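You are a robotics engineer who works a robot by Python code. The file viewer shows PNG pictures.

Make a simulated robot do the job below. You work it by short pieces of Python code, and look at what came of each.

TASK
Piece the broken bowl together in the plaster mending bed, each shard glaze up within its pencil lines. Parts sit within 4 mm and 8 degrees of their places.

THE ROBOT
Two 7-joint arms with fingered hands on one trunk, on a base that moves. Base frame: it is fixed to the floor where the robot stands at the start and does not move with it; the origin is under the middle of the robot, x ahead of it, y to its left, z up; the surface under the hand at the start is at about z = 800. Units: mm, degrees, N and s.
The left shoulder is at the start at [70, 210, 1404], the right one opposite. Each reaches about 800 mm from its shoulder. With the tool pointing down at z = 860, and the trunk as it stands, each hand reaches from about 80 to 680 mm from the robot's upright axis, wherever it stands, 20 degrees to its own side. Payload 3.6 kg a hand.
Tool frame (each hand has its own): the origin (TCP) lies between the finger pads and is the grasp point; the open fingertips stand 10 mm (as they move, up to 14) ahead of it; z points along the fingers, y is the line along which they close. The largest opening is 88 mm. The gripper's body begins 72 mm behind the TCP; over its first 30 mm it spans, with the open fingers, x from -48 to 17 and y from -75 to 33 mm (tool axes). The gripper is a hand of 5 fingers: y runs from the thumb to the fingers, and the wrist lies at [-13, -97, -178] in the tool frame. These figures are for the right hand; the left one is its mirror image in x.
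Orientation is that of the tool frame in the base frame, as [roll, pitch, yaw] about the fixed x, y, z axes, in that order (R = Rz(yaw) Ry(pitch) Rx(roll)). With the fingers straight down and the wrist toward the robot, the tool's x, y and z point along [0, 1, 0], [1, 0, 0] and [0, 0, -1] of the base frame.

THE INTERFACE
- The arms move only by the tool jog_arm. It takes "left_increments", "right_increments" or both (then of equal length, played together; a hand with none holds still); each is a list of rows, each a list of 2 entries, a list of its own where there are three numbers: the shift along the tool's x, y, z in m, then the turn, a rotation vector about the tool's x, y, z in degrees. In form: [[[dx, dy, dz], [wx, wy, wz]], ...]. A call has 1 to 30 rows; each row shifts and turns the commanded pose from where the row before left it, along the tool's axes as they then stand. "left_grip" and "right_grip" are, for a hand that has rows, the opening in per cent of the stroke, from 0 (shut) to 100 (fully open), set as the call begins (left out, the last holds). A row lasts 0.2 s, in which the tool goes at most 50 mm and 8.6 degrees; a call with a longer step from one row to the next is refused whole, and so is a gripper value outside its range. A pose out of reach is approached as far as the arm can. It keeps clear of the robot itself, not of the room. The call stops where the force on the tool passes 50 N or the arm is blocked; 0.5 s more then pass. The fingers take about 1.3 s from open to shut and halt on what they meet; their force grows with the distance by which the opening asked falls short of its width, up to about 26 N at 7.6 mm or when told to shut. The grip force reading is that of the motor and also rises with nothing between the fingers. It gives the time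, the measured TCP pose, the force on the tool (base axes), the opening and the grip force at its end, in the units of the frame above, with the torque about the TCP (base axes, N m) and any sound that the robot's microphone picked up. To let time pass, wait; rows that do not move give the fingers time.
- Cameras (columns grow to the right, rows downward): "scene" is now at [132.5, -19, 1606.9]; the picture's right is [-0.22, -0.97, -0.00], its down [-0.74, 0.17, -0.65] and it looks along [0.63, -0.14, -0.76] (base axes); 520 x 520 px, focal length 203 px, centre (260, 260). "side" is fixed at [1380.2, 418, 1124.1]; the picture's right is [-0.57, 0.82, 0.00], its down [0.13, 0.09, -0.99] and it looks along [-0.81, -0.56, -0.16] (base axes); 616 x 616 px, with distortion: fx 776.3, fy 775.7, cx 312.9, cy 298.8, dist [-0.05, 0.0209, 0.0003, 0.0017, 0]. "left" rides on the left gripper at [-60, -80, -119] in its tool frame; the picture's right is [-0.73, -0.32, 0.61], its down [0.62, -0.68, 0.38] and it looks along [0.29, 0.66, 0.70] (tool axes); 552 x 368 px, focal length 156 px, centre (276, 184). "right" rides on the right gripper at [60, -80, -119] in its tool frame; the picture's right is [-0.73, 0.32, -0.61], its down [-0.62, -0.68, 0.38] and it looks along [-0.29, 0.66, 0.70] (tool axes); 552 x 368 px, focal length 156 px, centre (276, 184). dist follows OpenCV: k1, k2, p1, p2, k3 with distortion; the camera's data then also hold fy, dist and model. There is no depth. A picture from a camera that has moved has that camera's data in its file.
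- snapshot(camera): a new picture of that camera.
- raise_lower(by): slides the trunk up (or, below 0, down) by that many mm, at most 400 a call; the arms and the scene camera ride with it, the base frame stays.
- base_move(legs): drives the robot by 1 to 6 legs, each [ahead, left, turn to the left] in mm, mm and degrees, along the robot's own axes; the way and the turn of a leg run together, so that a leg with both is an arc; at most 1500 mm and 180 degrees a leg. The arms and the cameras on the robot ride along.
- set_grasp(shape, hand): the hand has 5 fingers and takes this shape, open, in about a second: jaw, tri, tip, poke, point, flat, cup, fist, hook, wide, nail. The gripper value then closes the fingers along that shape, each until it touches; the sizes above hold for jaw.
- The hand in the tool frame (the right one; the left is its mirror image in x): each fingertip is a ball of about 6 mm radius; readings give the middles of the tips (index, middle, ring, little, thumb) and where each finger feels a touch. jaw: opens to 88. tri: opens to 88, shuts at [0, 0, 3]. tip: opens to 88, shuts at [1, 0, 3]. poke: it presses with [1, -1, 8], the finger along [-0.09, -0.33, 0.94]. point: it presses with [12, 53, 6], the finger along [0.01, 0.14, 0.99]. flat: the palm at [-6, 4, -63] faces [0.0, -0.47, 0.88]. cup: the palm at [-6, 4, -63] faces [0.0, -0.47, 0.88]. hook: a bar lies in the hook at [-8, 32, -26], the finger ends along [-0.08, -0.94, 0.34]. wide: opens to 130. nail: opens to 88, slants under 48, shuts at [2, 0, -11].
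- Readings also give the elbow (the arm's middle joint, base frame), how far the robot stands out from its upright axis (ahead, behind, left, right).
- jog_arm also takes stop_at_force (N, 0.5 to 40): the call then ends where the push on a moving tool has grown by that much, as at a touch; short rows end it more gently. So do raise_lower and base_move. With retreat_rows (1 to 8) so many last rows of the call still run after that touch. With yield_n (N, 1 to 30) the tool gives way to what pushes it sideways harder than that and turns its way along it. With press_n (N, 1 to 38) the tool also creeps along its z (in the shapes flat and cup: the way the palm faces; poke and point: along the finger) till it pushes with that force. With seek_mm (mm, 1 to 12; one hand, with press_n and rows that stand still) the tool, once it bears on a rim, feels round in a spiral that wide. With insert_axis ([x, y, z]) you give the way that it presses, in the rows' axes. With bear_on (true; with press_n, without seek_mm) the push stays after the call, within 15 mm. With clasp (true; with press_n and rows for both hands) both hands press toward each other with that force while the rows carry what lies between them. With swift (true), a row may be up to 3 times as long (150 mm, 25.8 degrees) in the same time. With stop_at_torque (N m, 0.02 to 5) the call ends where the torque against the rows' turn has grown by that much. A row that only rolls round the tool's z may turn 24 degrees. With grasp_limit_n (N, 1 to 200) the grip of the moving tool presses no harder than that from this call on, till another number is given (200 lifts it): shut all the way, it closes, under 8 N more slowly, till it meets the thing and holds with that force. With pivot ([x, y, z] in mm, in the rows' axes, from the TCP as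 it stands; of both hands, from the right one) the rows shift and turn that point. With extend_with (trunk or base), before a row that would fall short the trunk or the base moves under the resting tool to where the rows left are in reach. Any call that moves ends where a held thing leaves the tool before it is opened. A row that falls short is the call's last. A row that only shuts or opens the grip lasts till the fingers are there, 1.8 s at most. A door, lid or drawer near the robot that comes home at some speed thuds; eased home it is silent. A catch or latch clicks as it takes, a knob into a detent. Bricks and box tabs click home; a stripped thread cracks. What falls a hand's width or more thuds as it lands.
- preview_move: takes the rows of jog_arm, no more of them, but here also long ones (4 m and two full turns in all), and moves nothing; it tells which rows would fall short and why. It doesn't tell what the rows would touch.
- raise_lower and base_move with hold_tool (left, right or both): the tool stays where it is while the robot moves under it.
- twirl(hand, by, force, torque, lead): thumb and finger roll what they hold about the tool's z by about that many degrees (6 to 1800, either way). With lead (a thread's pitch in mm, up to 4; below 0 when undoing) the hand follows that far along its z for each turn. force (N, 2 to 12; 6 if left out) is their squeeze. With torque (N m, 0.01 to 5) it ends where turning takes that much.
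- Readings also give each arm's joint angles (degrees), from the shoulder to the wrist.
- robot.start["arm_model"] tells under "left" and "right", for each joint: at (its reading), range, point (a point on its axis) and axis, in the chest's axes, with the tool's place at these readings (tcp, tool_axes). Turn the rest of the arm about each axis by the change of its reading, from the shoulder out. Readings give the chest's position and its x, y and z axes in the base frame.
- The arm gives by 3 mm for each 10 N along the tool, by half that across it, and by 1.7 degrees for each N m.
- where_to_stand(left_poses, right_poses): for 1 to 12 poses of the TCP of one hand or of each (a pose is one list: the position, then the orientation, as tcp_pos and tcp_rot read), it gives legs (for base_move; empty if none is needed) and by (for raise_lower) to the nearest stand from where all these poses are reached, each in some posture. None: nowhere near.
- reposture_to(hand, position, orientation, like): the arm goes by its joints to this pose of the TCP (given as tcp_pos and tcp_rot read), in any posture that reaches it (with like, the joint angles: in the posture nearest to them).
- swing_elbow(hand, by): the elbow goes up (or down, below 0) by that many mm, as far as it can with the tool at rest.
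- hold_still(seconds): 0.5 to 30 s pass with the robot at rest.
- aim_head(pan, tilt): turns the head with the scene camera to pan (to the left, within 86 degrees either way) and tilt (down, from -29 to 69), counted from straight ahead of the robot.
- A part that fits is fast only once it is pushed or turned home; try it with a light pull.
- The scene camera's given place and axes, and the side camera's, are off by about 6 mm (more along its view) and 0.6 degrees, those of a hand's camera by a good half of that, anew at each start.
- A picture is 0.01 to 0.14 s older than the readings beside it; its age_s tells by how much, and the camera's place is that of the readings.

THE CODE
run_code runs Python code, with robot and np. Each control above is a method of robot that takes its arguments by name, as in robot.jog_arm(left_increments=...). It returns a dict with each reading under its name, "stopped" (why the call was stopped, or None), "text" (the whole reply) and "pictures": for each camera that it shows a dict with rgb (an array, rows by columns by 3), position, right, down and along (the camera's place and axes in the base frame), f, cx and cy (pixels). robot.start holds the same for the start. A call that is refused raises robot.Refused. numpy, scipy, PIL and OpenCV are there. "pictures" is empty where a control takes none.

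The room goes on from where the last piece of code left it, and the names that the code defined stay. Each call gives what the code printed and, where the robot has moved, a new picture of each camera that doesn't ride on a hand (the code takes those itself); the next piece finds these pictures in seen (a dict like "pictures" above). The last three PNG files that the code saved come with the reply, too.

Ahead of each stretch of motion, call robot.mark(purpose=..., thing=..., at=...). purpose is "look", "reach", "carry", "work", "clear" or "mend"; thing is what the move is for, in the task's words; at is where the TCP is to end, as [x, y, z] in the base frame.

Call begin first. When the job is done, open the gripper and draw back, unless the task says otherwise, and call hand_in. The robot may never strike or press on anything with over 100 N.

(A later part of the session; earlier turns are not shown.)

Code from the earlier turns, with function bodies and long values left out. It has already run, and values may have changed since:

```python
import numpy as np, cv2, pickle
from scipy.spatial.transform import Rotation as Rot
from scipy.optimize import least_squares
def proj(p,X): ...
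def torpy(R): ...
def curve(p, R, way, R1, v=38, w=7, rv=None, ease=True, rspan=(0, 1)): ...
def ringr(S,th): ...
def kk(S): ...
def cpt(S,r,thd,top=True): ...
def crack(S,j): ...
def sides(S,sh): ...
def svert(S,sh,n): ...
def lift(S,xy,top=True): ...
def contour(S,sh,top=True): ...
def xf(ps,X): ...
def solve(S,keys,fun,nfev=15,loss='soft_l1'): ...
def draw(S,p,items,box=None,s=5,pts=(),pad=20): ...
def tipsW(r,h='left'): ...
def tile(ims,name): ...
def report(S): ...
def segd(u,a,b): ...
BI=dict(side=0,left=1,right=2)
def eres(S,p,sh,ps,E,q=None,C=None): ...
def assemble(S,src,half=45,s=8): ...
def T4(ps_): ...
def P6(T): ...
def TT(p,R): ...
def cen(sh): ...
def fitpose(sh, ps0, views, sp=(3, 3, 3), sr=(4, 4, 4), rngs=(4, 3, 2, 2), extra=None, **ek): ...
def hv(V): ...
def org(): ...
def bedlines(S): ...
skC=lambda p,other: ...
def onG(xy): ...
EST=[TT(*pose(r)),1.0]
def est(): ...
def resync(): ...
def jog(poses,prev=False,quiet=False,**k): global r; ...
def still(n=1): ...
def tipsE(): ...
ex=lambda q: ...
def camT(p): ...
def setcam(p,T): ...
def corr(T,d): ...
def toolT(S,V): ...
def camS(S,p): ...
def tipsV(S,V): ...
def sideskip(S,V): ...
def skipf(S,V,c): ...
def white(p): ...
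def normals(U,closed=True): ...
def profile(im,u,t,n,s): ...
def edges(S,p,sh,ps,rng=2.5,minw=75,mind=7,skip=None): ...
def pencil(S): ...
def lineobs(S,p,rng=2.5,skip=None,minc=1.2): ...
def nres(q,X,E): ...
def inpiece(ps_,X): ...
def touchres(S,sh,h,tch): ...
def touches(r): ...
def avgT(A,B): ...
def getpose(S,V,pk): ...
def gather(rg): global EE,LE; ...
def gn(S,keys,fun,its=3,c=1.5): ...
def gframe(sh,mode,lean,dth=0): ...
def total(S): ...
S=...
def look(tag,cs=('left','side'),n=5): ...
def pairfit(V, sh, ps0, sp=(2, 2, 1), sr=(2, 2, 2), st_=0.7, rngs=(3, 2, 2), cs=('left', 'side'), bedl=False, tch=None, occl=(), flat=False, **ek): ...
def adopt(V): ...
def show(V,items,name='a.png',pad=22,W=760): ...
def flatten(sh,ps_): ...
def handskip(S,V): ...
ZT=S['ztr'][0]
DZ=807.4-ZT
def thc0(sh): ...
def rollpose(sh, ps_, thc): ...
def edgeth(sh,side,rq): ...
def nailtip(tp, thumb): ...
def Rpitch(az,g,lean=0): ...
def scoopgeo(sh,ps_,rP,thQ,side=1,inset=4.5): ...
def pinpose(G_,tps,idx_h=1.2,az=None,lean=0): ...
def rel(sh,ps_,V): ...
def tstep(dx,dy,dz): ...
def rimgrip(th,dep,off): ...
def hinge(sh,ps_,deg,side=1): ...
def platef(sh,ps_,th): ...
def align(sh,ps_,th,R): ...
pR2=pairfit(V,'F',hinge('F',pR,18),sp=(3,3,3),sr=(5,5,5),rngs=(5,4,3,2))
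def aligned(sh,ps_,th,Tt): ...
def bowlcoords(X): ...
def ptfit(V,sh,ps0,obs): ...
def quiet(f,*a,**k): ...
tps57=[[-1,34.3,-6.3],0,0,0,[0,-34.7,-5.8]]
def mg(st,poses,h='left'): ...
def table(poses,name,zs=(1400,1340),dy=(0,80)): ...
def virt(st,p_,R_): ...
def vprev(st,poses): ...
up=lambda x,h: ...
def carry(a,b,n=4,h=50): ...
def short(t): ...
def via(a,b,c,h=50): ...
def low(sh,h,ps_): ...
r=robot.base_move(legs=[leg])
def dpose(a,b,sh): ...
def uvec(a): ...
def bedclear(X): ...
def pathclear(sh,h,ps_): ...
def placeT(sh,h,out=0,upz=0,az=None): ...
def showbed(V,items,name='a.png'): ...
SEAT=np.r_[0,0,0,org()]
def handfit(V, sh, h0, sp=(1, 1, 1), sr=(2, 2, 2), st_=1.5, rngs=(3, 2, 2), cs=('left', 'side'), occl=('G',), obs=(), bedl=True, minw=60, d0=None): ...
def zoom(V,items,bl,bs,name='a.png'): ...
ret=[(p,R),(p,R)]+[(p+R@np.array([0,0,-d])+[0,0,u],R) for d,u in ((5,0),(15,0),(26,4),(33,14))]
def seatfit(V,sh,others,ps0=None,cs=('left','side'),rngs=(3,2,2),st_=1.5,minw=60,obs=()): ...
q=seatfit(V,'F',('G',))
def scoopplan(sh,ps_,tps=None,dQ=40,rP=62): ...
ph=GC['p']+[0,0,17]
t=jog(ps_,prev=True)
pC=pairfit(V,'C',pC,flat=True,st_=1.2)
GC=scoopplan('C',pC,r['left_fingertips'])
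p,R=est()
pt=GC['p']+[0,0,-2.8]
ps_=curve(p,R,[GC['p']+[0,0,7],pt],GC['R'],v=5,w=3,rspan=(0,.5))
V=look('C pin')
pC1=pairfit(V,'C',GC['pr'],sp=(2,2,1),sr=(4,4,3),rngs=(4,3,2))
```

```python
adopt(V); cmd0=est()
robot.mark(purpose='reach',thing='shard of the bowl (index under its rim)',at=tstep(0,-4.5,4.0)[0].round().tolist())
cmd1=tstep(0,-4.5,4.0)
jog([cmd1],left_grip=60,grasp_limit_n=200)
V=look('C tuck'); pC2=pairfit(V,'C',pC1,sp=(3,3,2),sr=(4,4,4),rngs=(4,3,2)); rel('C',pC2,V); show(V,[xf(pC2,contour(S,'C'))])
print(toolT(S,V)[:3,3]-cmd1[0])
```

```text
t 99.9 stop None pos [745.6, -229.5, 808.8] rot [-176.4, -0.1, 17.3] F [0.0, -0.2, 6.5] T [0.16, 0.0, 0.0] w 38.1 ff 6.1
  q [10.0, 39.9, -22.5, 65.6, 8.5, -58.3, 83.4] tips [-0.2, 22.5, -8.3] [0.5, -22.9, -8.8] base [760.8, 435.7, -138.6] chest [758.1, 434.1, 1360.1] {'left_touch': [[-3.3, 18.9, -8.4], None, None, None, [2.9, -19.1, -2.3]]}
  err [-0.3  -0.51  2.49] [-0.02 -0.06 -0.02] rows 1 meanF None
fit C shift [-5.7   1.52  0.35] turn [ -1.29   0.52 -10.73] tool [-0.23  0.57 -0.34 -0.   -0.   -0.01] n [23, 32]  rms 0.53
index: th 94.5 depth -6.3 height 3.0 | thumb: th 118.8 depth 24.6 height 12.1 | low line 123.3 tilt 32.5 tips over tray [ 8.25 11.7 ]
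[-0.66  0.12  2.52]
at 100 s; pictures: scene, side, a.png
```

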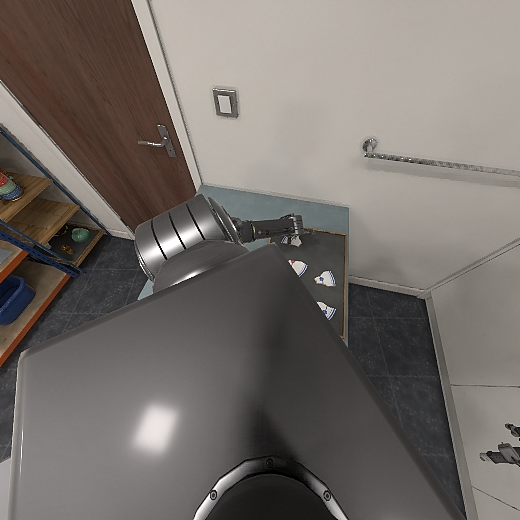

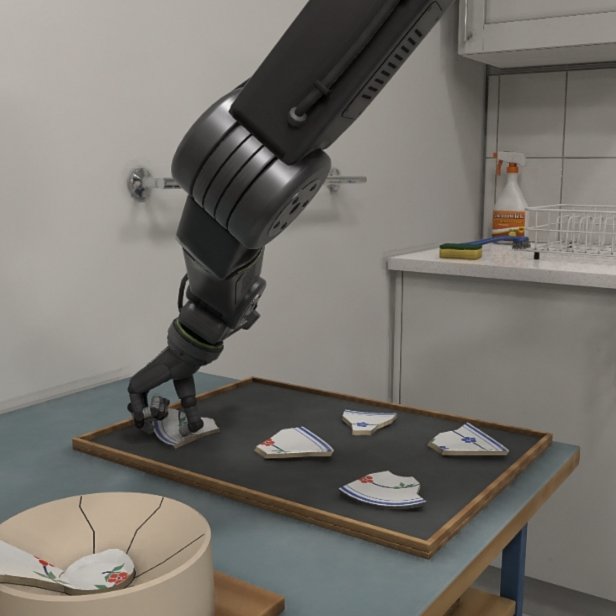

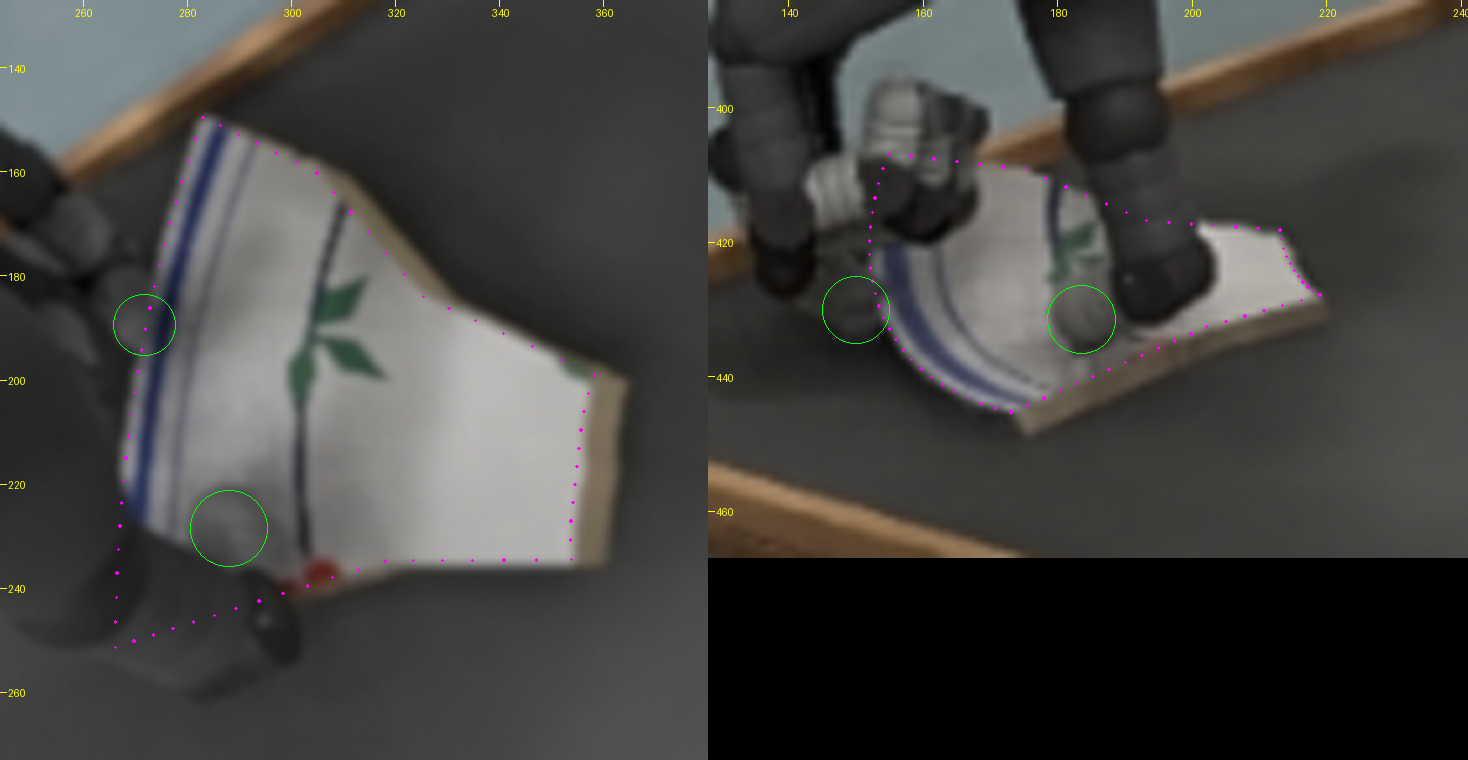

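```python
adopt(V); p,R=est(); pC0=rollpose('C',pC2,thc0('C'))
def toolpts(tps,R,p): return p+np.array(tps)@R.T
def swingplan(sh,ps_,tps,rP=62,inset=5,d0=-11.,d1=-2.,idx_h=1.2,verbose=True):
    thP=edgeth(sh,1,rP)-np.degrees(inset/rP); pr=rollpose(sh,ps_,thP-2); Pw=xf(pr,cpt(S,rP,thP)[None])[0]
    rad=xf(pr,cpt(S,80,thP)[None])[0]-Pw; az0=np.degrees(np.arctan2(rad[1],rad[0])); G_=dict(pr=pr,P=Pw,az=az0,thP=thP); out=[]
    ths=np.arange(-25,-110,-1.); rows=[]
    for a in ths:
        p_,R_,g=pinpose(G_,tps,idx_h,az=az0+a); b=p_+R_@np.array(tps[0])-[0,0,DZ]
        th=np.linspace(thP-80,thP,161); Qb=xf(pr,cpt(S,np.full(161,S['m'][0]),th,False)); i=np.linalg.norm(Qb[:,:2]-b[:2],axis=1).argmin()
        sg=np.sign((Qb[i,:2]-b[:2])@(Qb[i,:2]-xf(pr,cpt(S,50,th[i])[None])[0,:2])); rows.append((az0+a,sg*np.linalg.norm(Qb[i,:2]-b[:2]),th[i]%360,Qb[i,2]-ZT,b[2]-ZT))
    rows=np.array(rows); k=np.maximum.accumulate(rows[:,1])
    f=lambda d:[np.interp(d,k,rows[:,j]) for j in range(5)]
    A,B=f(d0),f(d1); G_.update(az0=A[0],az1=B[0],tps=tps,idx_h=idx_h,rows=rows)
    if verbose: print('thP %.1f right corner %.1f'%(thP%360,sides(S,sh)[3][3]%360),'start az,depth,th,gap,ball',np.array(A),'mid',np.array(f(-5)),'end',np.array(B))
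    return G_
def tpsw(w):
    f=lambda a:np.interp(w,[40,48,56.7,79.4],a)
    return [[-.5,f([25.4,28.5,34.1,45]),f([-10.7,-10.3,-6.5,3.2])],0,0,0,[-.5,f([-26,-29.9,-35.1,-47.4]),f([-10.8,-10.8,-5.7,1.8])]]
for w in (54,57,60,63): 
    for rP in (62,70): print(w,rP,end=' '); G_=swingplan('C',pC0,tpsw(w),rP)
robot.mark(purpose='mend',thing='shard of the bowl (ease off and take it anew)',at=(p+[0,0,14]).round().tolist())
jog([(p+[0,0,2],R),(p+[0,0,6],R),(p+[0,0,11],R),(p+[0,0,15],R)],left_grip=47,grasp_limit_n=3)
V=look('C eased'); pC=pairfit(V,'C',pC0,flat=True,sp=(3,3,1),sr=(4,4,4),rngs=(4,3,2)); rel('C',pC,V); show(V,[xf(pC,contour(S,'C'))])
```

```text
54 62 thP 122.7 right corner 68.8 start az,depth,th,gap,ball [-79.22 -11.    87.12   7.87   8.4 ] mid [-88.06  -5.    82.2   10.25   8.4 ] end [-92.2   -2.    80.12  11.33   8.4 ]
54 70 thP 125.0 right corner 68.8 start az,depth,th,gap,ball [-88.5  -11.    86.76   9.08   8.4 ] mid [-96.    -5.    83.01  10.98   8.4 ] end [-99.6   -2.    81.46  11.82   8.4 ]
57 62 thP 122.7 right corner 68.8 start az,depth,th,gap,ball [-84.7  -11.    82.38  10.15   8.71] mid [-92.81  -5.    77.82  12.59   8.71] end [-96.65  -2.    75.4   13.97   8.71]
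57 70 thP 125.0 right corner 68.8 start az,depth,th,gap,ball [-92.57 -11.    82.73  11.13   8.71] mid [-99.55  -5.    79.23  13.05   8.71] end [-102.9    -2.     77.56   14.02    8.71]
60 62 thP 122.7 right corner 68.8 start az,depth,th,gap,ball [-88.63 -11.    78.91  11.99   8.96] mid [-96.29  -5.    74.08  14.75   8.96] end [-99.95  -2.    71.75  16.17   8.96]
60 70 thP 125.0 right corner 68.8 start az,depth,th,gap,ball [-95.56 -11.    79.73  12.77   8.96] mid [-102.21   -5.     75.9    15.      8.96] end [-105.42   -2.     74.3    15.98    8.96]
63 62 thP 122.7 right corner 68.8 start az,depth,th,gap,ball [-92.38 -11.    75.04  14.19   9.1 ] mid [-99.69  -5.    70.38  17.03   9.1 ] end [-103.22   -2.     68.01   18.56    9.1 ]
63 70 thP 125.0 right corner 68.8 start az,depth,th,gap,ball [-98.46 -11.    76.28  14.77   9.1 ] mid [-104.84   -5.     72.59   17.04    9.1 ] end [-107.92   -2.     71.05   18.03    9.1 ]
t 101.2 stop None pos [746.4, -228.0, 819.3] rot [-176.6, -0.1, 17.2] F [-0.3, -0.4, -0.1] T [-0.01, 0.02, 0.02] w 41.3 ff 0.2
  q [8.6, 41.3, -21.6, 69.5, 9.0, -60.6, 83.7] tips [-1.2, 27.4, -11.0] [-0.9, -27.0, -11.0] base [760.8, 435.6, -138.6] chest [758.1, 433.6, 1360.1] {}
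  err [ 1.16  0.87 -4.53] [-0.32 -0.02 -0.13] rows 4 meanF None
fit C shift [-3.24  5.29 -0.04] turn [ 0.21  0.11 -1.78] tool [-0.   -0.19  0.66 -0.01 -0.    0.  ] n [43, 53]  rms 0.37
index: th 92.4 depth -16.0 height 22.4 | thumb: th 123.0 depth 22.4 height 23.0 | low line 98.6 tilt 31.9 tips over tray [22.46 25.72]
at 101 s; pictures: scene, side, a.png
```

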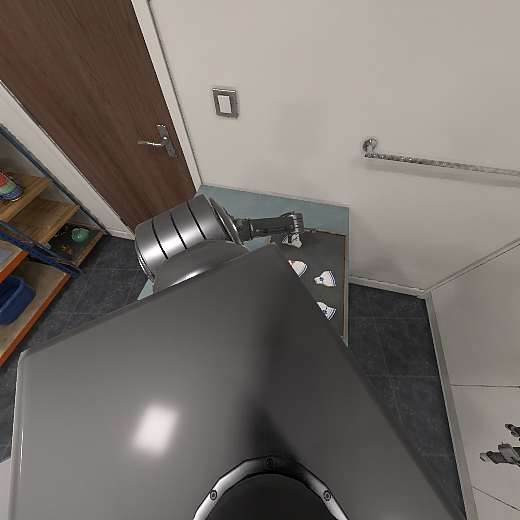

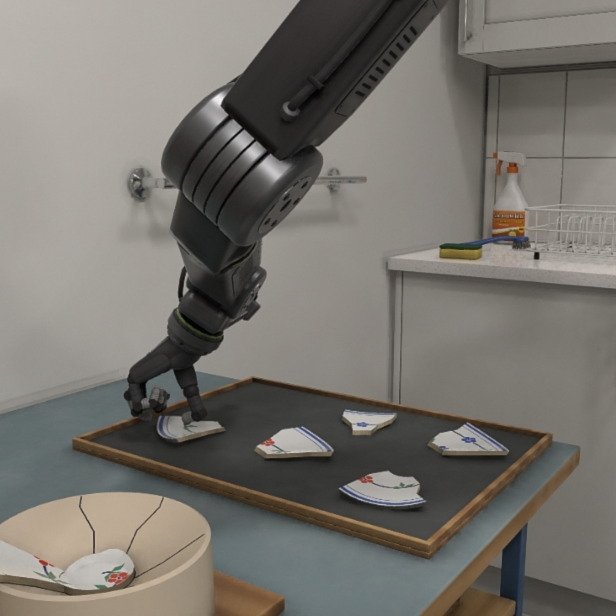

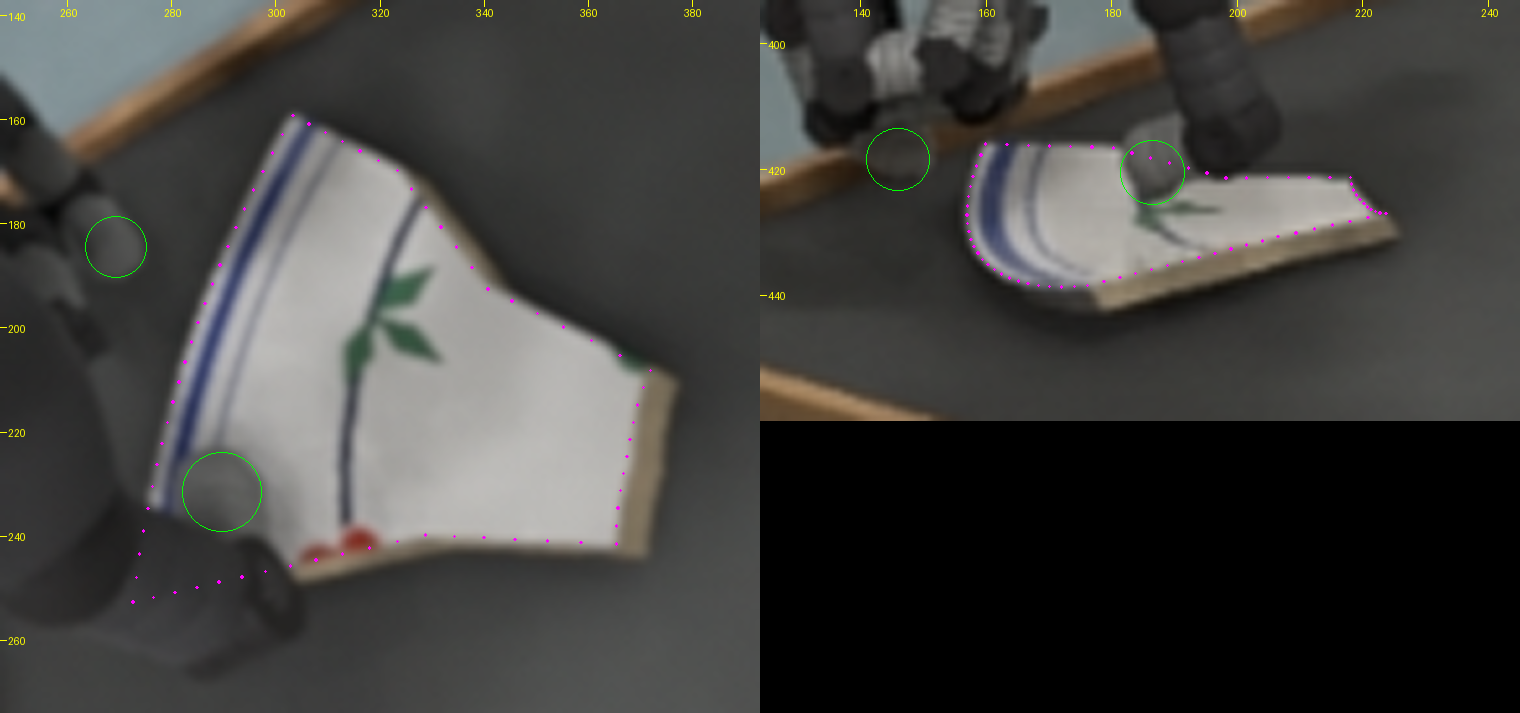

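```python
adopt(V); tp57=[[-.4,34.1,-6.5],0,0,0,[-.6,-35.2,-5.7]]
GC=swingplan('C',pC,tp57,62); p1,R1,g=pinpose(GC,tp57,1.4,az=GC['az0']); p,R=est(); print(p1-p,g)
pt=p1+[0,0,-3.0]
ps_=curve(p,R,[(p+p1)/2*[1,1,0]+[0,0,p[2]+3],p1+[0,0,10]],R1,v=8,w=6)+[(p1+[0,0,z],R1) for z in (5.5,1,-3)]
t=jog(ps_,prev=True); print(len(ps_),t[:100]); assert t.startswith('every')
robot.mark(purpose='mend',thing='shard of the bowl (tip its rim up again)',at=pt.round().tolist())
jog(ps_+[ps_[-1]],left_grip=65,grasp_limit_n=200,stop_at_force=5)
V=look('C pin2'); pC1=pairfit(V,'C',GC['pr'],sp=(2,2,1),sr=(4,4,3),rngs=(4,3,2)); rel('C',pC1,V); show(V,[xf(pC1,contour(S,'C'))])
def rimrel(sh,ps_,b):
    rl,tl,rr,tr=sides(S,sh); th=np.linspace(tr[3]-15,tl[3],200); Qb=xf(ps_,cpt(S,np.full(200,S['m'][0]),th,False)); i=np.linalg.norm(Qb[:,:2]-b[:2],axis=1).argmin()
    sg=np.sign((Qb[i,:2]-b[:2])@(Qb[i,:2]-xf(ps_,cpt(S,50,th[i])[None])[0,:2])); return np.array([sg*np.linalg.norm(Qb[i,:2]-b[:2]),th[i]%360,Qb[i,2]-ZT,b[2]-ZT-DZ])
def tchW(V,k): t=V['r'].get('left_touch'); T=toolT(S,V); return None if not t or not t[k] else T[:3,3]+T[:3,:3]@np.array(t[k])
print('depth,th,gap,ball',rimrel('C',pC1,tipsV(S,V)[0]),'pin',bowlcoords(inpiece(pC1,tchW(V,4)-[0,0,DZ])))
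```

```text
thP 122.7 right corner 68.8 start az,depth,th,gap,ball [-86.36 -11.    82.44  10.12   8.68] mid [-94.51  -5.    77.87  12.57   8.68] end [-98.39  -2.    75.62  13.85   8.68]
[-10.74  -1.8   -8.51] 3.714782470736832
6 every row is in reach
left fingertips at the last pose, as now bent (base frame): [[736.0, -258.0, 8
t 102.8 stop None pos [735.1, -228.7, 812.0] rot [-176.0, 0.2, 3.7] F [0.5, 0.6, 1.9] T [0.06, 0.0, 0.0] w 56.8 ff 0.1
  q [9.1, 42.5, -24.4, 66.9, 12.7, -50.2, 72.6] tips [0.6, 34.6, -6.2] [0.2, -35.0, -6.5] base [760.8, 435.6, -138.6] chest [758.1, 433.8, 1360.1] {'left_touch': [None, None, None, None, [4.3, -33.6, 0.4]]}
  err [-0.37  1.53  2.99] [0.27 0.22 0.06] rows 7 meanF None
fit C shift [0.25 0.44 0.44] turn [-0.88  0.94 -0.25] tool [ 0.77 -0.95 -0.39  0.   -0.   -0.  ] n [33, 38]  rms 0.41
index: th 83.5 depth -11.4 height -4.4 | thumb: th 124.5 depth 29.6 height 12.5 | low line 122.8 tilt 32.4 tips over tray [ 7.31 12.42]
depth,th,gap,ball [-11.81  82.67  10.86   7.31] pin [[124.62  25.38   5.54  65.01  34.33]]
at 103 s; pictures: scene, side, a.png
```

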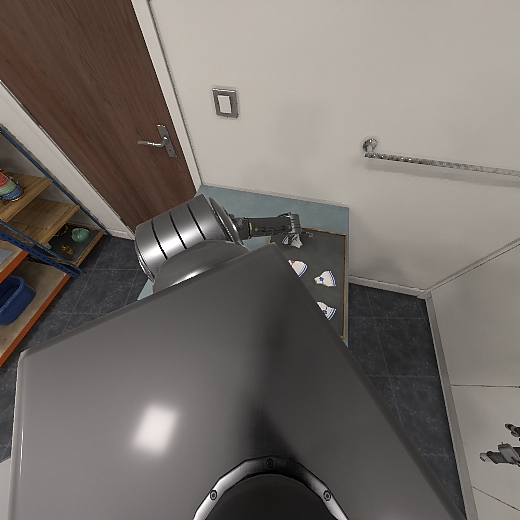

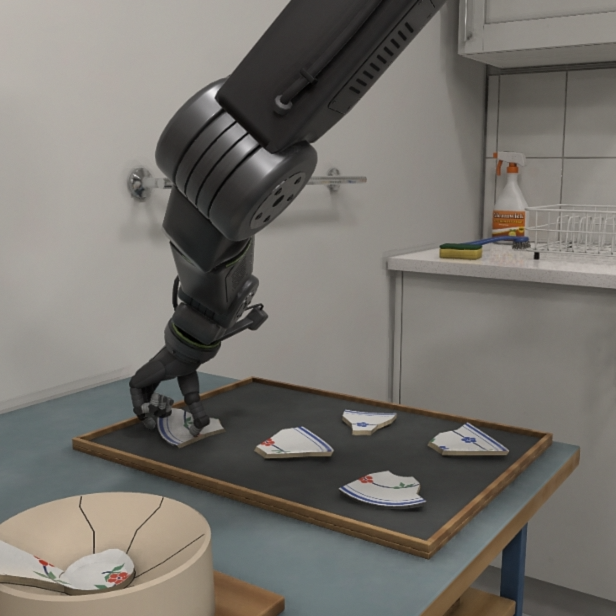

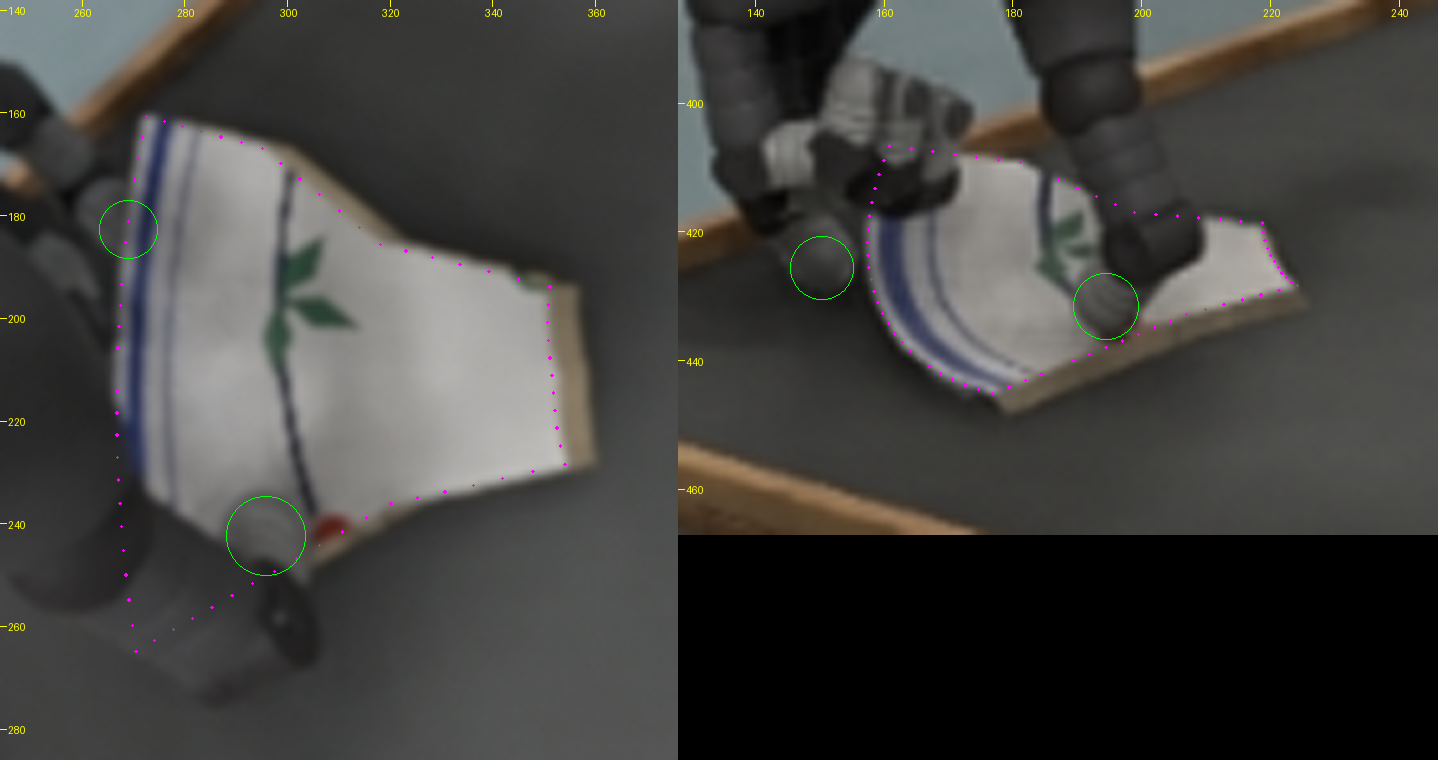

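```python
adopt(V); p,R=est(); piv=p+R@np.array([3.5,-33.8,0.6])
def swung(p,R,piv,a,dz=0): Rz=Rot.from_euler('z',a,degrees=True).as_matrix(); return piv+Rz@(p-piv)+[0,0,dz],Rz@R
for a in (-10,-13,-14,-15,-16):
    x=swung(p,R,piv,a); print(a,rimrel('C',pC1,x[0]+x[1]@np.array(r['left_fingertips'][0])))
ps_=[swung(p,R,piv,a,dz) for a,dz in ((-4,-.2),(-9.5,-.3),(-14,-.3))]
robot.mark(purpose='mend',thing='shard of the bowl (index under its rim)',at=ps_[-1][0].round().tolist())
jog(ps_)
V=look('C swung'); pC2=pairfit(V,'C',pC1,sp=(2,2,1),sr=(3,3,3),rngs=(4,3,2)); rel('C',pC2,V); show(V,[xf(pC2,contour(S,'C'))])
print('depth,th,gap,ball',rimrel('C',pC2,tipsV(S,V)[0]))
```

```text
-10 [-3.82 77.2  13.97  7.31]
-13 [-1.32 75.63 14.92  7.31]
-14 [-0.45 74.85 15.4   7.31]
-15 [ 0.47 74.46 15.64  7.31]
-16 [ 1.29 73.68 16.13  7.31]
t 103.8 stop None pos [728.1, -228.7, 811.5] rot [-176.2, 0.3, -10.2] F [0.6, -0.1, 2.2] T [0.1, -0.04, 0.0] w 56.8 ff 0.1
  q [9.2, 45.5, -27.8, 66.8, 19.1, -41.4, 60.3] tips [0.6, 34.6, -6.2] [0.3, -36.2, -6.2] base [760.8, 435.6, -138.6] chest [758.4, 433.9, 1360.1] {'left_touch': [None, None, None, None, [3.0, -33.9, 2.0]]}
  err [ 0.95 -0.29  0.88] [-0.14  0.15  0.05] rows 3 meanF None
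fit C shift [ 0.22  0.3  -0.04] turn [ 0.3  -0.02  0.13] tool [ 0.18 -0.28  0.03  0.   -0.   -0.  ] n [28, 36]  rms 0.35
index: th 76.4 depth -0.1 height -7.5 | thumb: th 125.5 depth 29.3 height 12.1 | low line 122.2 tilt 32.5 tips over tray [ 7.3  12.12]
depth,th,gap,ball [-1.2  74.46 15.38  7.3 ]
at 104 s; pictures: scene, side, a.png
```

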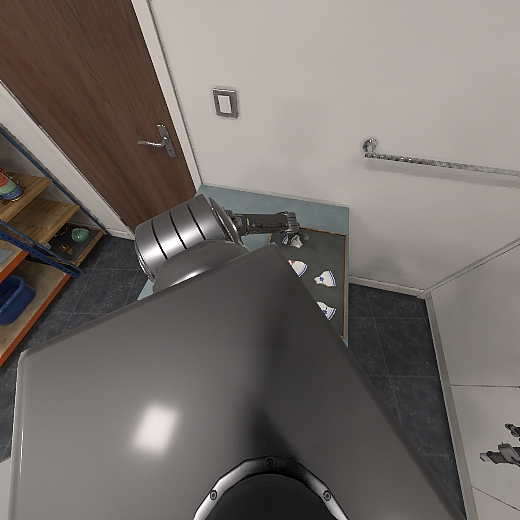

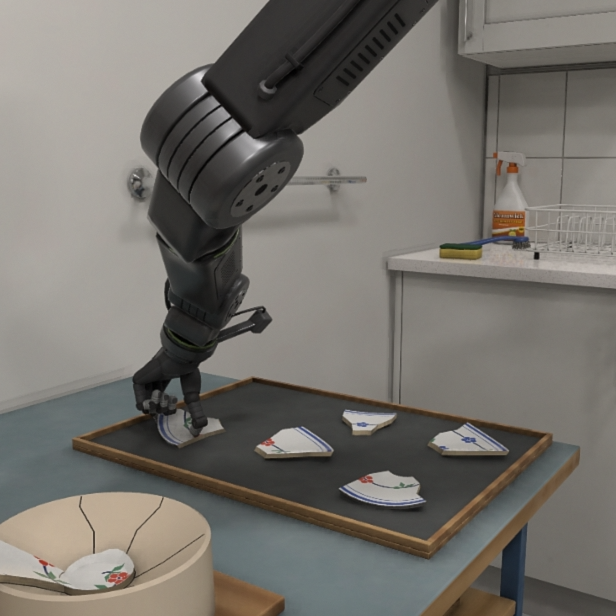

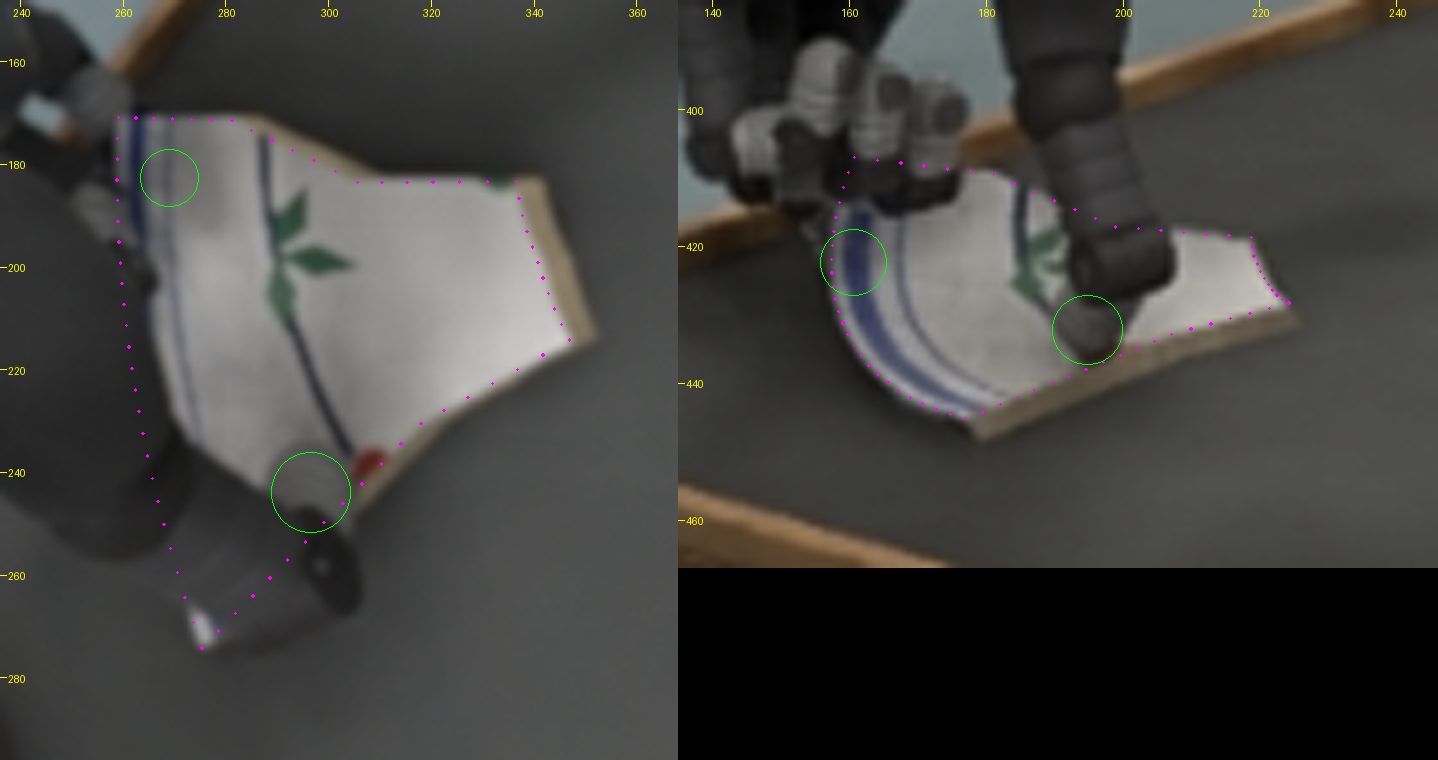

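```python
adopt(V); cmds=[tstep(0,-2.5,2.0),tstep(0,-5,3.6)]
robot.mark(purpose='reach',thing='shard of the bowl (index under its rim)',at=cmds[-1][0].round().tolist())
jog(cmds,left_grip=50,grasp_limit_n=4)
V=look('C tuck2'); pC3=pairfit(V,'C',pC2,sp=(3,3,2),sr=(4,4,4),rngs=(5,3,2)); rel('C',pC3,V); show(V,[xf(pC3,contour(S,'C'))])
print('depth,th,gap,ball',rimrel('C',pC3,tipsV(S,V)[0]),toolT(S,V)[:3,3]-cmds[-1][0])
```

```text
t 104.7 stop None pos [727.6, -223.5, 806.0] rot [-176.2, 0.2, -10.3] F [-0.3, 0.0, 1.1] T [0.01, 0.07, 0.0] w 43.4 ff 0.1
  q [8.2, 45.2, -27.7, 67.3, 18.0, -41.2, 61.2] tips [0.5, 28.3, -8.8] [0.6, -28.3, -11.5] base [760.8, 435.6, -138.6] chest [758.0, 433.0, 1359.0] {'left_touch': [[0.2, 28.2, -16.4], None, None, None, None]}
  err [-0.69  0.47 -1.62] [-0.1   0.02 -0.07] rows 2 meanF None
fit C shift [ 0.67  8.56 -0.23] turn [ 0.44 -0.5  -0.81] tool [-0.    0.07 -0.35 -0.   -0.01 -0.01] n [33, 38]  rms 0.57
index: th 78.2 depth 1.0 height -7.0 | thumb: th 114.5 depth 27.3 height 12.3 | low line 121.2 tilt 32.1 tips over tray [ 6.04 12.55]
depth,th,gap,ball [ 0.09 76.42 13.66  6.04] [-0.23 -0.04 -1.05]
at 105 s; pictures: scene, side, a.png
```

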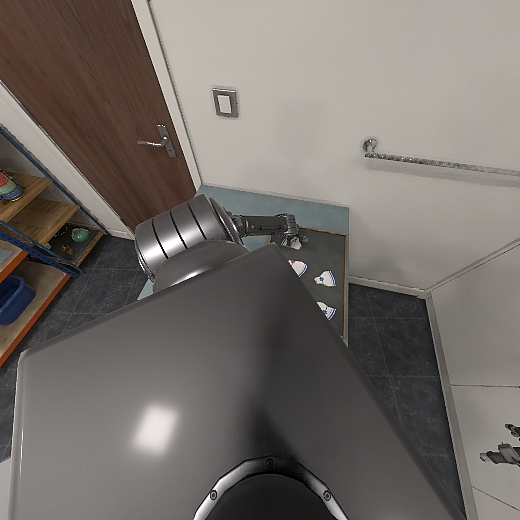

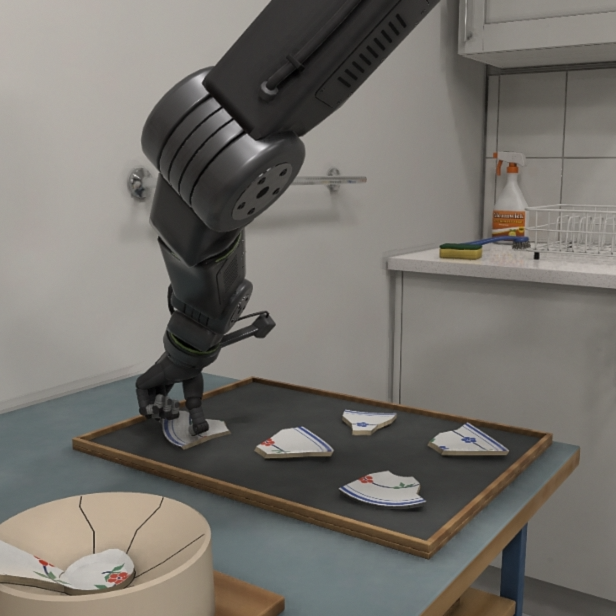

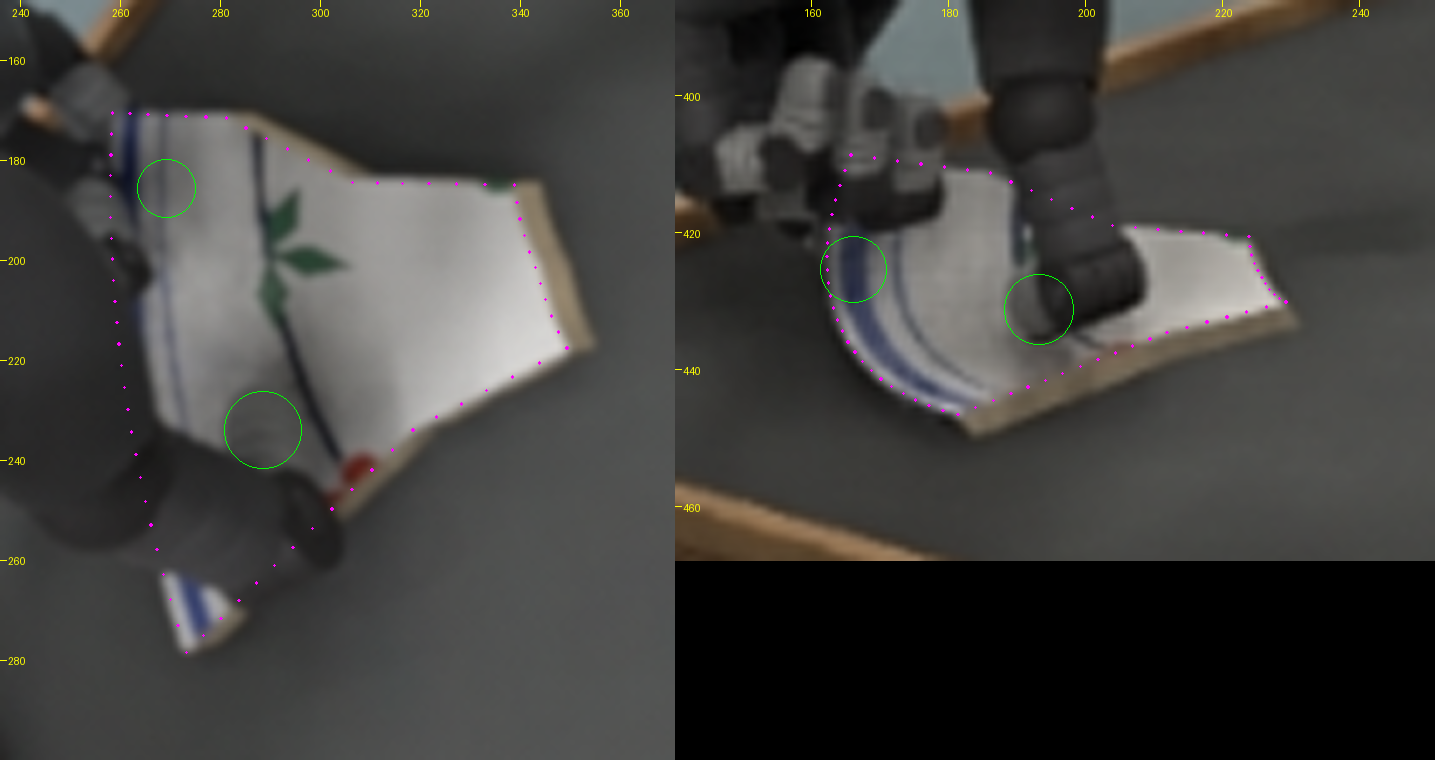

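```python
adopt(V); p,R=est(); ball=p+R@np.array(r['left_fingertips'][0])
def pitched(p,R,piv,g,sh=np.zeros(3)): Rn=R@Rot.from_euler('x',g,degrees=True).as_matrix(); return piv+Rn@R.T@(p-piv)+sh,Rn
x=pitched(p,R,ball,-4,np.array([0,0,.2]))
robot.mark(purpose='reach',thing='shard of the bowl (index under its rim)',at=x[0].round().tolist())
jog([x])
assert r.get('left_touch') and r['left_touch'][4], 'no thumb touch'
jog([tstep(0,-2.0,0),tstep(0,-3.0,0)],left_grip=38,grasp_limit_n=4)
V=look('C tuck3'); pC4=pairfit(V,'C',pC3,sp=(3,3,2),sr=(4,4,4),rngs=(5,3,2)); rel('C',pC4,V); show(V,[xf(pC4,contour(S,'C'))])
print('depth,th,gap,ball',rimrel('C',pC4,tipsV(S,V)[0]))
```

```text
t 105.7 stop None pos [727.7, -223.6, 807.7] rot [-179.8, 0.0, -10.2] F [0.3, 1.3, 8.0] T [0.3, -0.07, 0.03] w 45.0 ff 0.0
  q [6.8, 45.4, -28.2, 68.9, 11.4, -39.9, 67.6] tips [-0.8, 29.2, -11.3] [0.1, -28.7, -11.4] base [760.8, 435.7, -138.6] chest [757.0, 435.4, 1359.4] {'left_touch': [[-0.4, 29.6, -16.2], None, None, None, [2.3, -25.1, -5.3]]}
  err [-0.26  0.95  2.93] [ 0.29 -0.24  0.05] rows 1 meanF None
t 106.5 stop None pos [727.6, -221.3, 808.9] rot [-179.8, 0.0, -10.3] F [0.9, 0.7, 6.7] T [0.26, -0.09, 0.01] w 41.3 ff 3.8
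  q [6.3, 45.4, -28.1, 69.6, 11.0, -40.2, 67.9] tips [-1.0, 27.4, -9.7] [-0.2, -26.7, -12.1] base [760.8, 435.6, -138.6] chest [757.0, 435.0, 1359.3] {'left_touch': [[-0.3, 29.8, -15.7], None, None, None, [3.4, -22.6, -5.2]]}
  err [-0.63 -0.65  1.19] [-0.   0.  -0.1] rows 2 meanF None
fit C shift [0.13 0.9  1.24] turn [-2.37  0.66 -0.57] tool [ 0.33 -0.26 -0.39  0.   -0.   -0.  ] n [31, 37]  rms 0.42
index: th 78.5 depth 4.3 height -5.3 | thumb: th 114.9 depth 29.1 height 11.8 | low line 125.8 tilt 32.1 tips over tray [ 9.91 12.51]
depth,th,gap,ball [ 3.43 76.81 16.35  9.91]
at 107 s; pictures: scene, side, a.png
```

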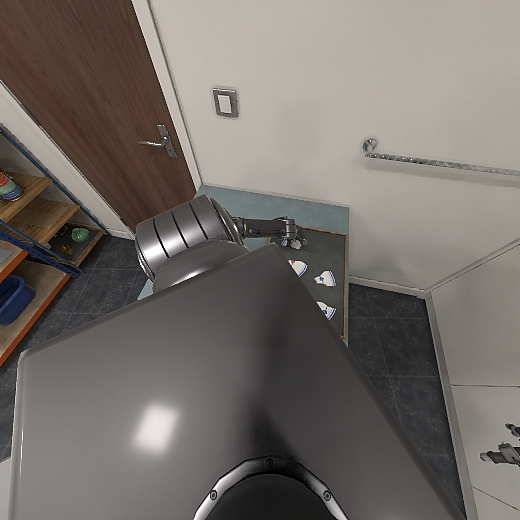

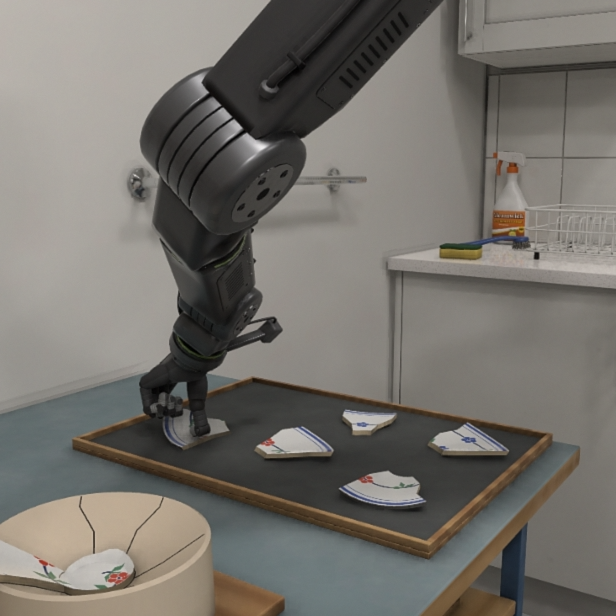

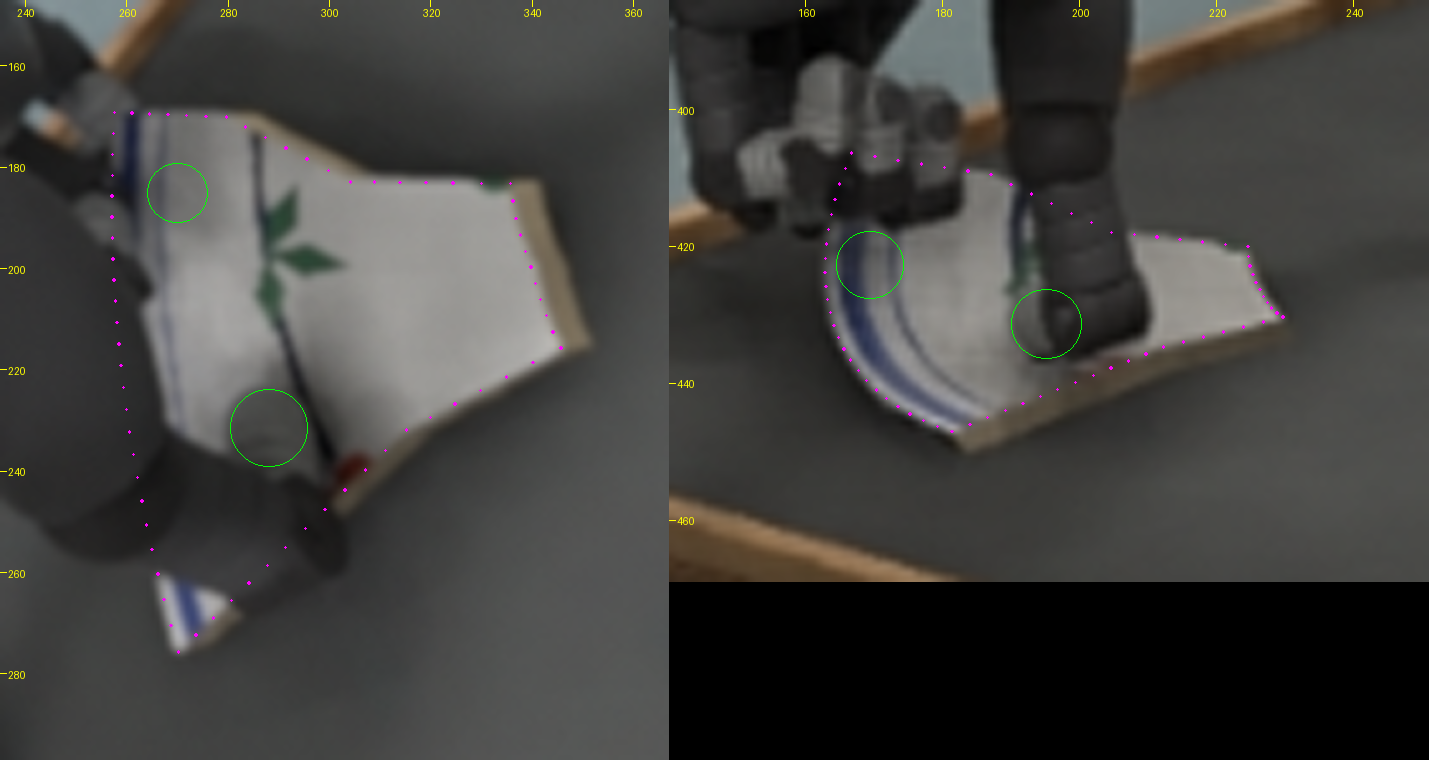

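```python
adopt(V)
def aimR(sh,ps_,th,mis,off):
    s_,t_,n_=platef(sh,ps_,th); zv=-s_*np.cos(np.radians(off))+t_*np.sin(np.radians(off)); Ra=np.c_[np.cross(-n_,zv),-n_,zv]
    ax=np.cross(Ra[:,2],[0,0,-1.]); return Rot.from_rotvec(ax/np.linalg.norm(ax)*np.radians(mis)).as_matrix()@Ra
KNU=np.array([[9,22,-27.],[23,20,-32],[35,15,-38],[-1,39,-17]])
def arcplan(sh,ps_,V,tilt=42,mis=18,off=12,n=7,tip1=(-1,25.7,-10.6),pre=(0,0,0)):
    p,R=est(); tip0=np.array(V['r']['left_fingertips'][0]); b=p+R@tip0; bl=inpiece(ps_,b)[0]; th=np.degrees(np.arctan2(bl[1],bl[0]))
    H=least_squares(lambda H:[np.degrees(np.arccos(platef(sh,hinge(sh,ps_,H[0]),th)[2][2]))-tilt],[15.]).x[0]
    pe=hinge(sh,ps_,H); Rf=aimR(sh,pe,th,mis,off); rv=Rot.from_matrix(Rf@R.T).as_rotvec(); out=[]; info=[]
    for k in range(1,n+1):
        t=k/n; t=.6*t+.4*(3*t*t-2*t**3); q_=hinge(sh,ps_,H*t**1.3); Rk=Rot.from_rotvec(rv*t).as_matrix()@R@Rot.from_euler('x',6*np.sin(np.pi*t**.7),degrees=True).as_matrix()
        bk=xf(q_,bl[None])[0]-platef(sh,q_,th)[0]*1.5*t; pk=bk-Rk@np.array(tip1); out.append((pk,Rk))
        K=bowlcoords(inpiece(q_,pk+KNU[:3]@Rk.T)); Tb=bowlcoords(inpiece(q_,pk+Rk@np.array([0,-26,-10.8])))[0]
        info.append(np.r_[K[0,1:3],K[1,1:3],Tb[2],(pk+KNU@Rk.T)[:,2].min()-ZT,bk[2]-ZT])
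    print('hinge %.1f turn %.1f'%(H,np.degrees(np.linalg.norm(rv))),'rpy',torpy(Rf)); print('mid knuckle dep,h | ring dep,h | thumb h | lowest knuckle | ball'); print(np.array(info))
    return out,pe
ps_,pC5=arcplan('C',pC4,V)
print(align('F',pR2,316,Rpitch(-104,32,-36)),np.degrees(np.arccos(platef('F',pR2,316)[2][2])))
pe,Re=ps_[-1]; print(jog(ps_+[(pe+Re@[0,17.5,.6],Re),(pe+Re@[0,17.5,.6]+[0,0,30],Re)],prev=True)[:300])
```

```text
hinge 19.0 turn 44.7 rpy [-140.87   22.07    6.55]
mid knuckle dep,h | ring dep,h | thumb h | lowest knuckle | ball
[[ -4.73  10.54 -15.42  17.29  15.36  14.3    9.74]
 [ -6.7    9.18 -17.68  15.13  22.84  15.05  12.25]
 [ -8.48   7.47 -19.58  12.52  29.66  16.84  15.69]
 [ -9.85   5.65 -20.84   9.86  35.17  19.42  19.68]
 [-10.75   3.94 -21.45   7.53  39.2   22.31  23.77]
 [-11.26   2.51 -21.59   5.71  41.84  25.03  27.47]
 [-11.51   1.47 -21.5    4.48  43.31  27.14  30.31]]
(np.float64(21.396184737559473), np.float64(11.137629330867899)) 41.88141901827472
every row is in reach
left fingertips at the last pose, as now bent (base frame): [[719.0, -255.0, 855.0], [745.0, -251.0, 894.0], [759.0, -250.0, 894.0], [769.0, -251.0, 895.0], [729.0, -213.0, 887.0]]
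at 107 s; pictures: scene, side
```

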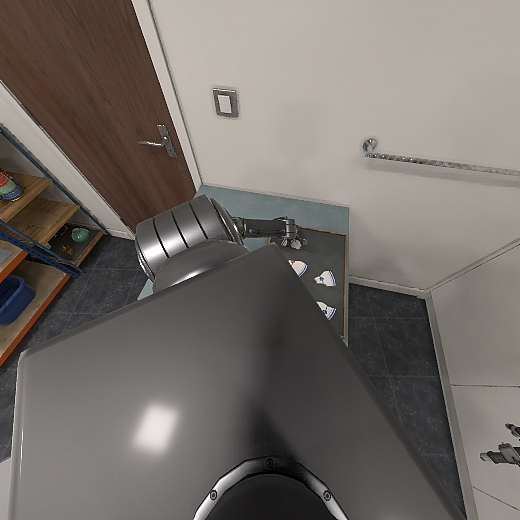

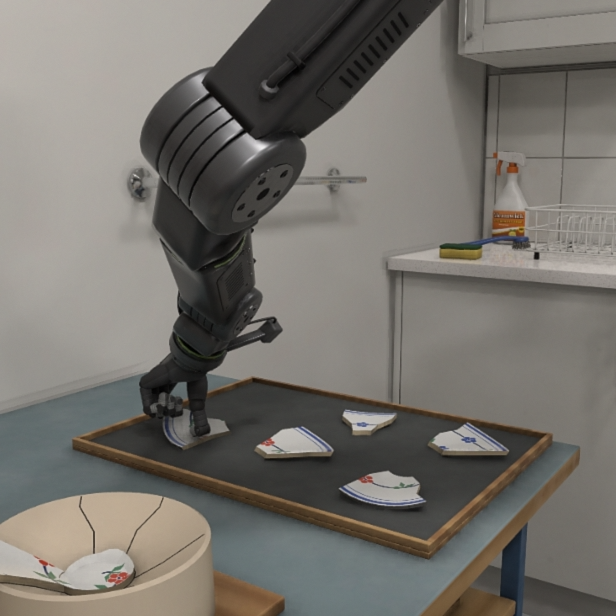

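```python
def unload():
    F=np.array(r['left_contact_force']); EST[0][:3,3]-=F*np.array([.3,.3,.36])
unload()
robot.mark(purpose='reach',thing='shard of the bowl (raise its rim on the index)',at=ps_[-1][0].round().tolist())
jog(ps_,left_grip=45,grasp_limit_n=4)
V=look('C arc'); pC6=pairfit(V,'C',pC5,sp=(3,3,3),sr=(5,5,5),rngs=(5,3,2)); rel('C',pC6,V); show(V,[xf(pC6,contour(S,'C'))]); print(align('C',pC6,79,est()[1]))
```

```text
t 107.5 stop stopped in row 3 (left hand): the held thing left the tool; the commanded pose is now the measured one pos [729.2, -220.0, 810.3] rot [-171.7, 3.3, -8.7] F [0.0, -0.7, 0.0] T [0.0, 0.01, -0.03] w 41.3 ff 0.1
  q [10.4, 48.6, -31.7, 66.9, 29.3, -40.7, 59.2] tips [-1.0, 27.4, -9.7] [-0.5, -25.4, -11.8] base [760.8, 435.6, -138.6] chest [757.0, 432.6, 1360.2] {'left_touch': [[0.6, 30.9, -17.3], [8.0, 31.2, -19.6], None, None, None]}
  err [  6.58  -6.24 -35.88] [-30.56 -17.74  -7.96] rows 7 meanF None
fit C shift [ 7.17 -1.49  2.58] turn [ 2.42 -3.16 -0.04] tool [-0.11  0.01 -0.    0.   -0.    0.  ] n [3, 6]  rms 0.85
index: th 82.2 depth 12.7 height -29.1 | thumb: th 107.8 depth 34.1 height 6.6 | low line 157.5 tilt 31.1 tips over tray [ 8.48 18.11]
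(np.float64(44.116729193323536), np.float64(45.30102677338251))
at 108 s; pictures: scene, side, a.png
```

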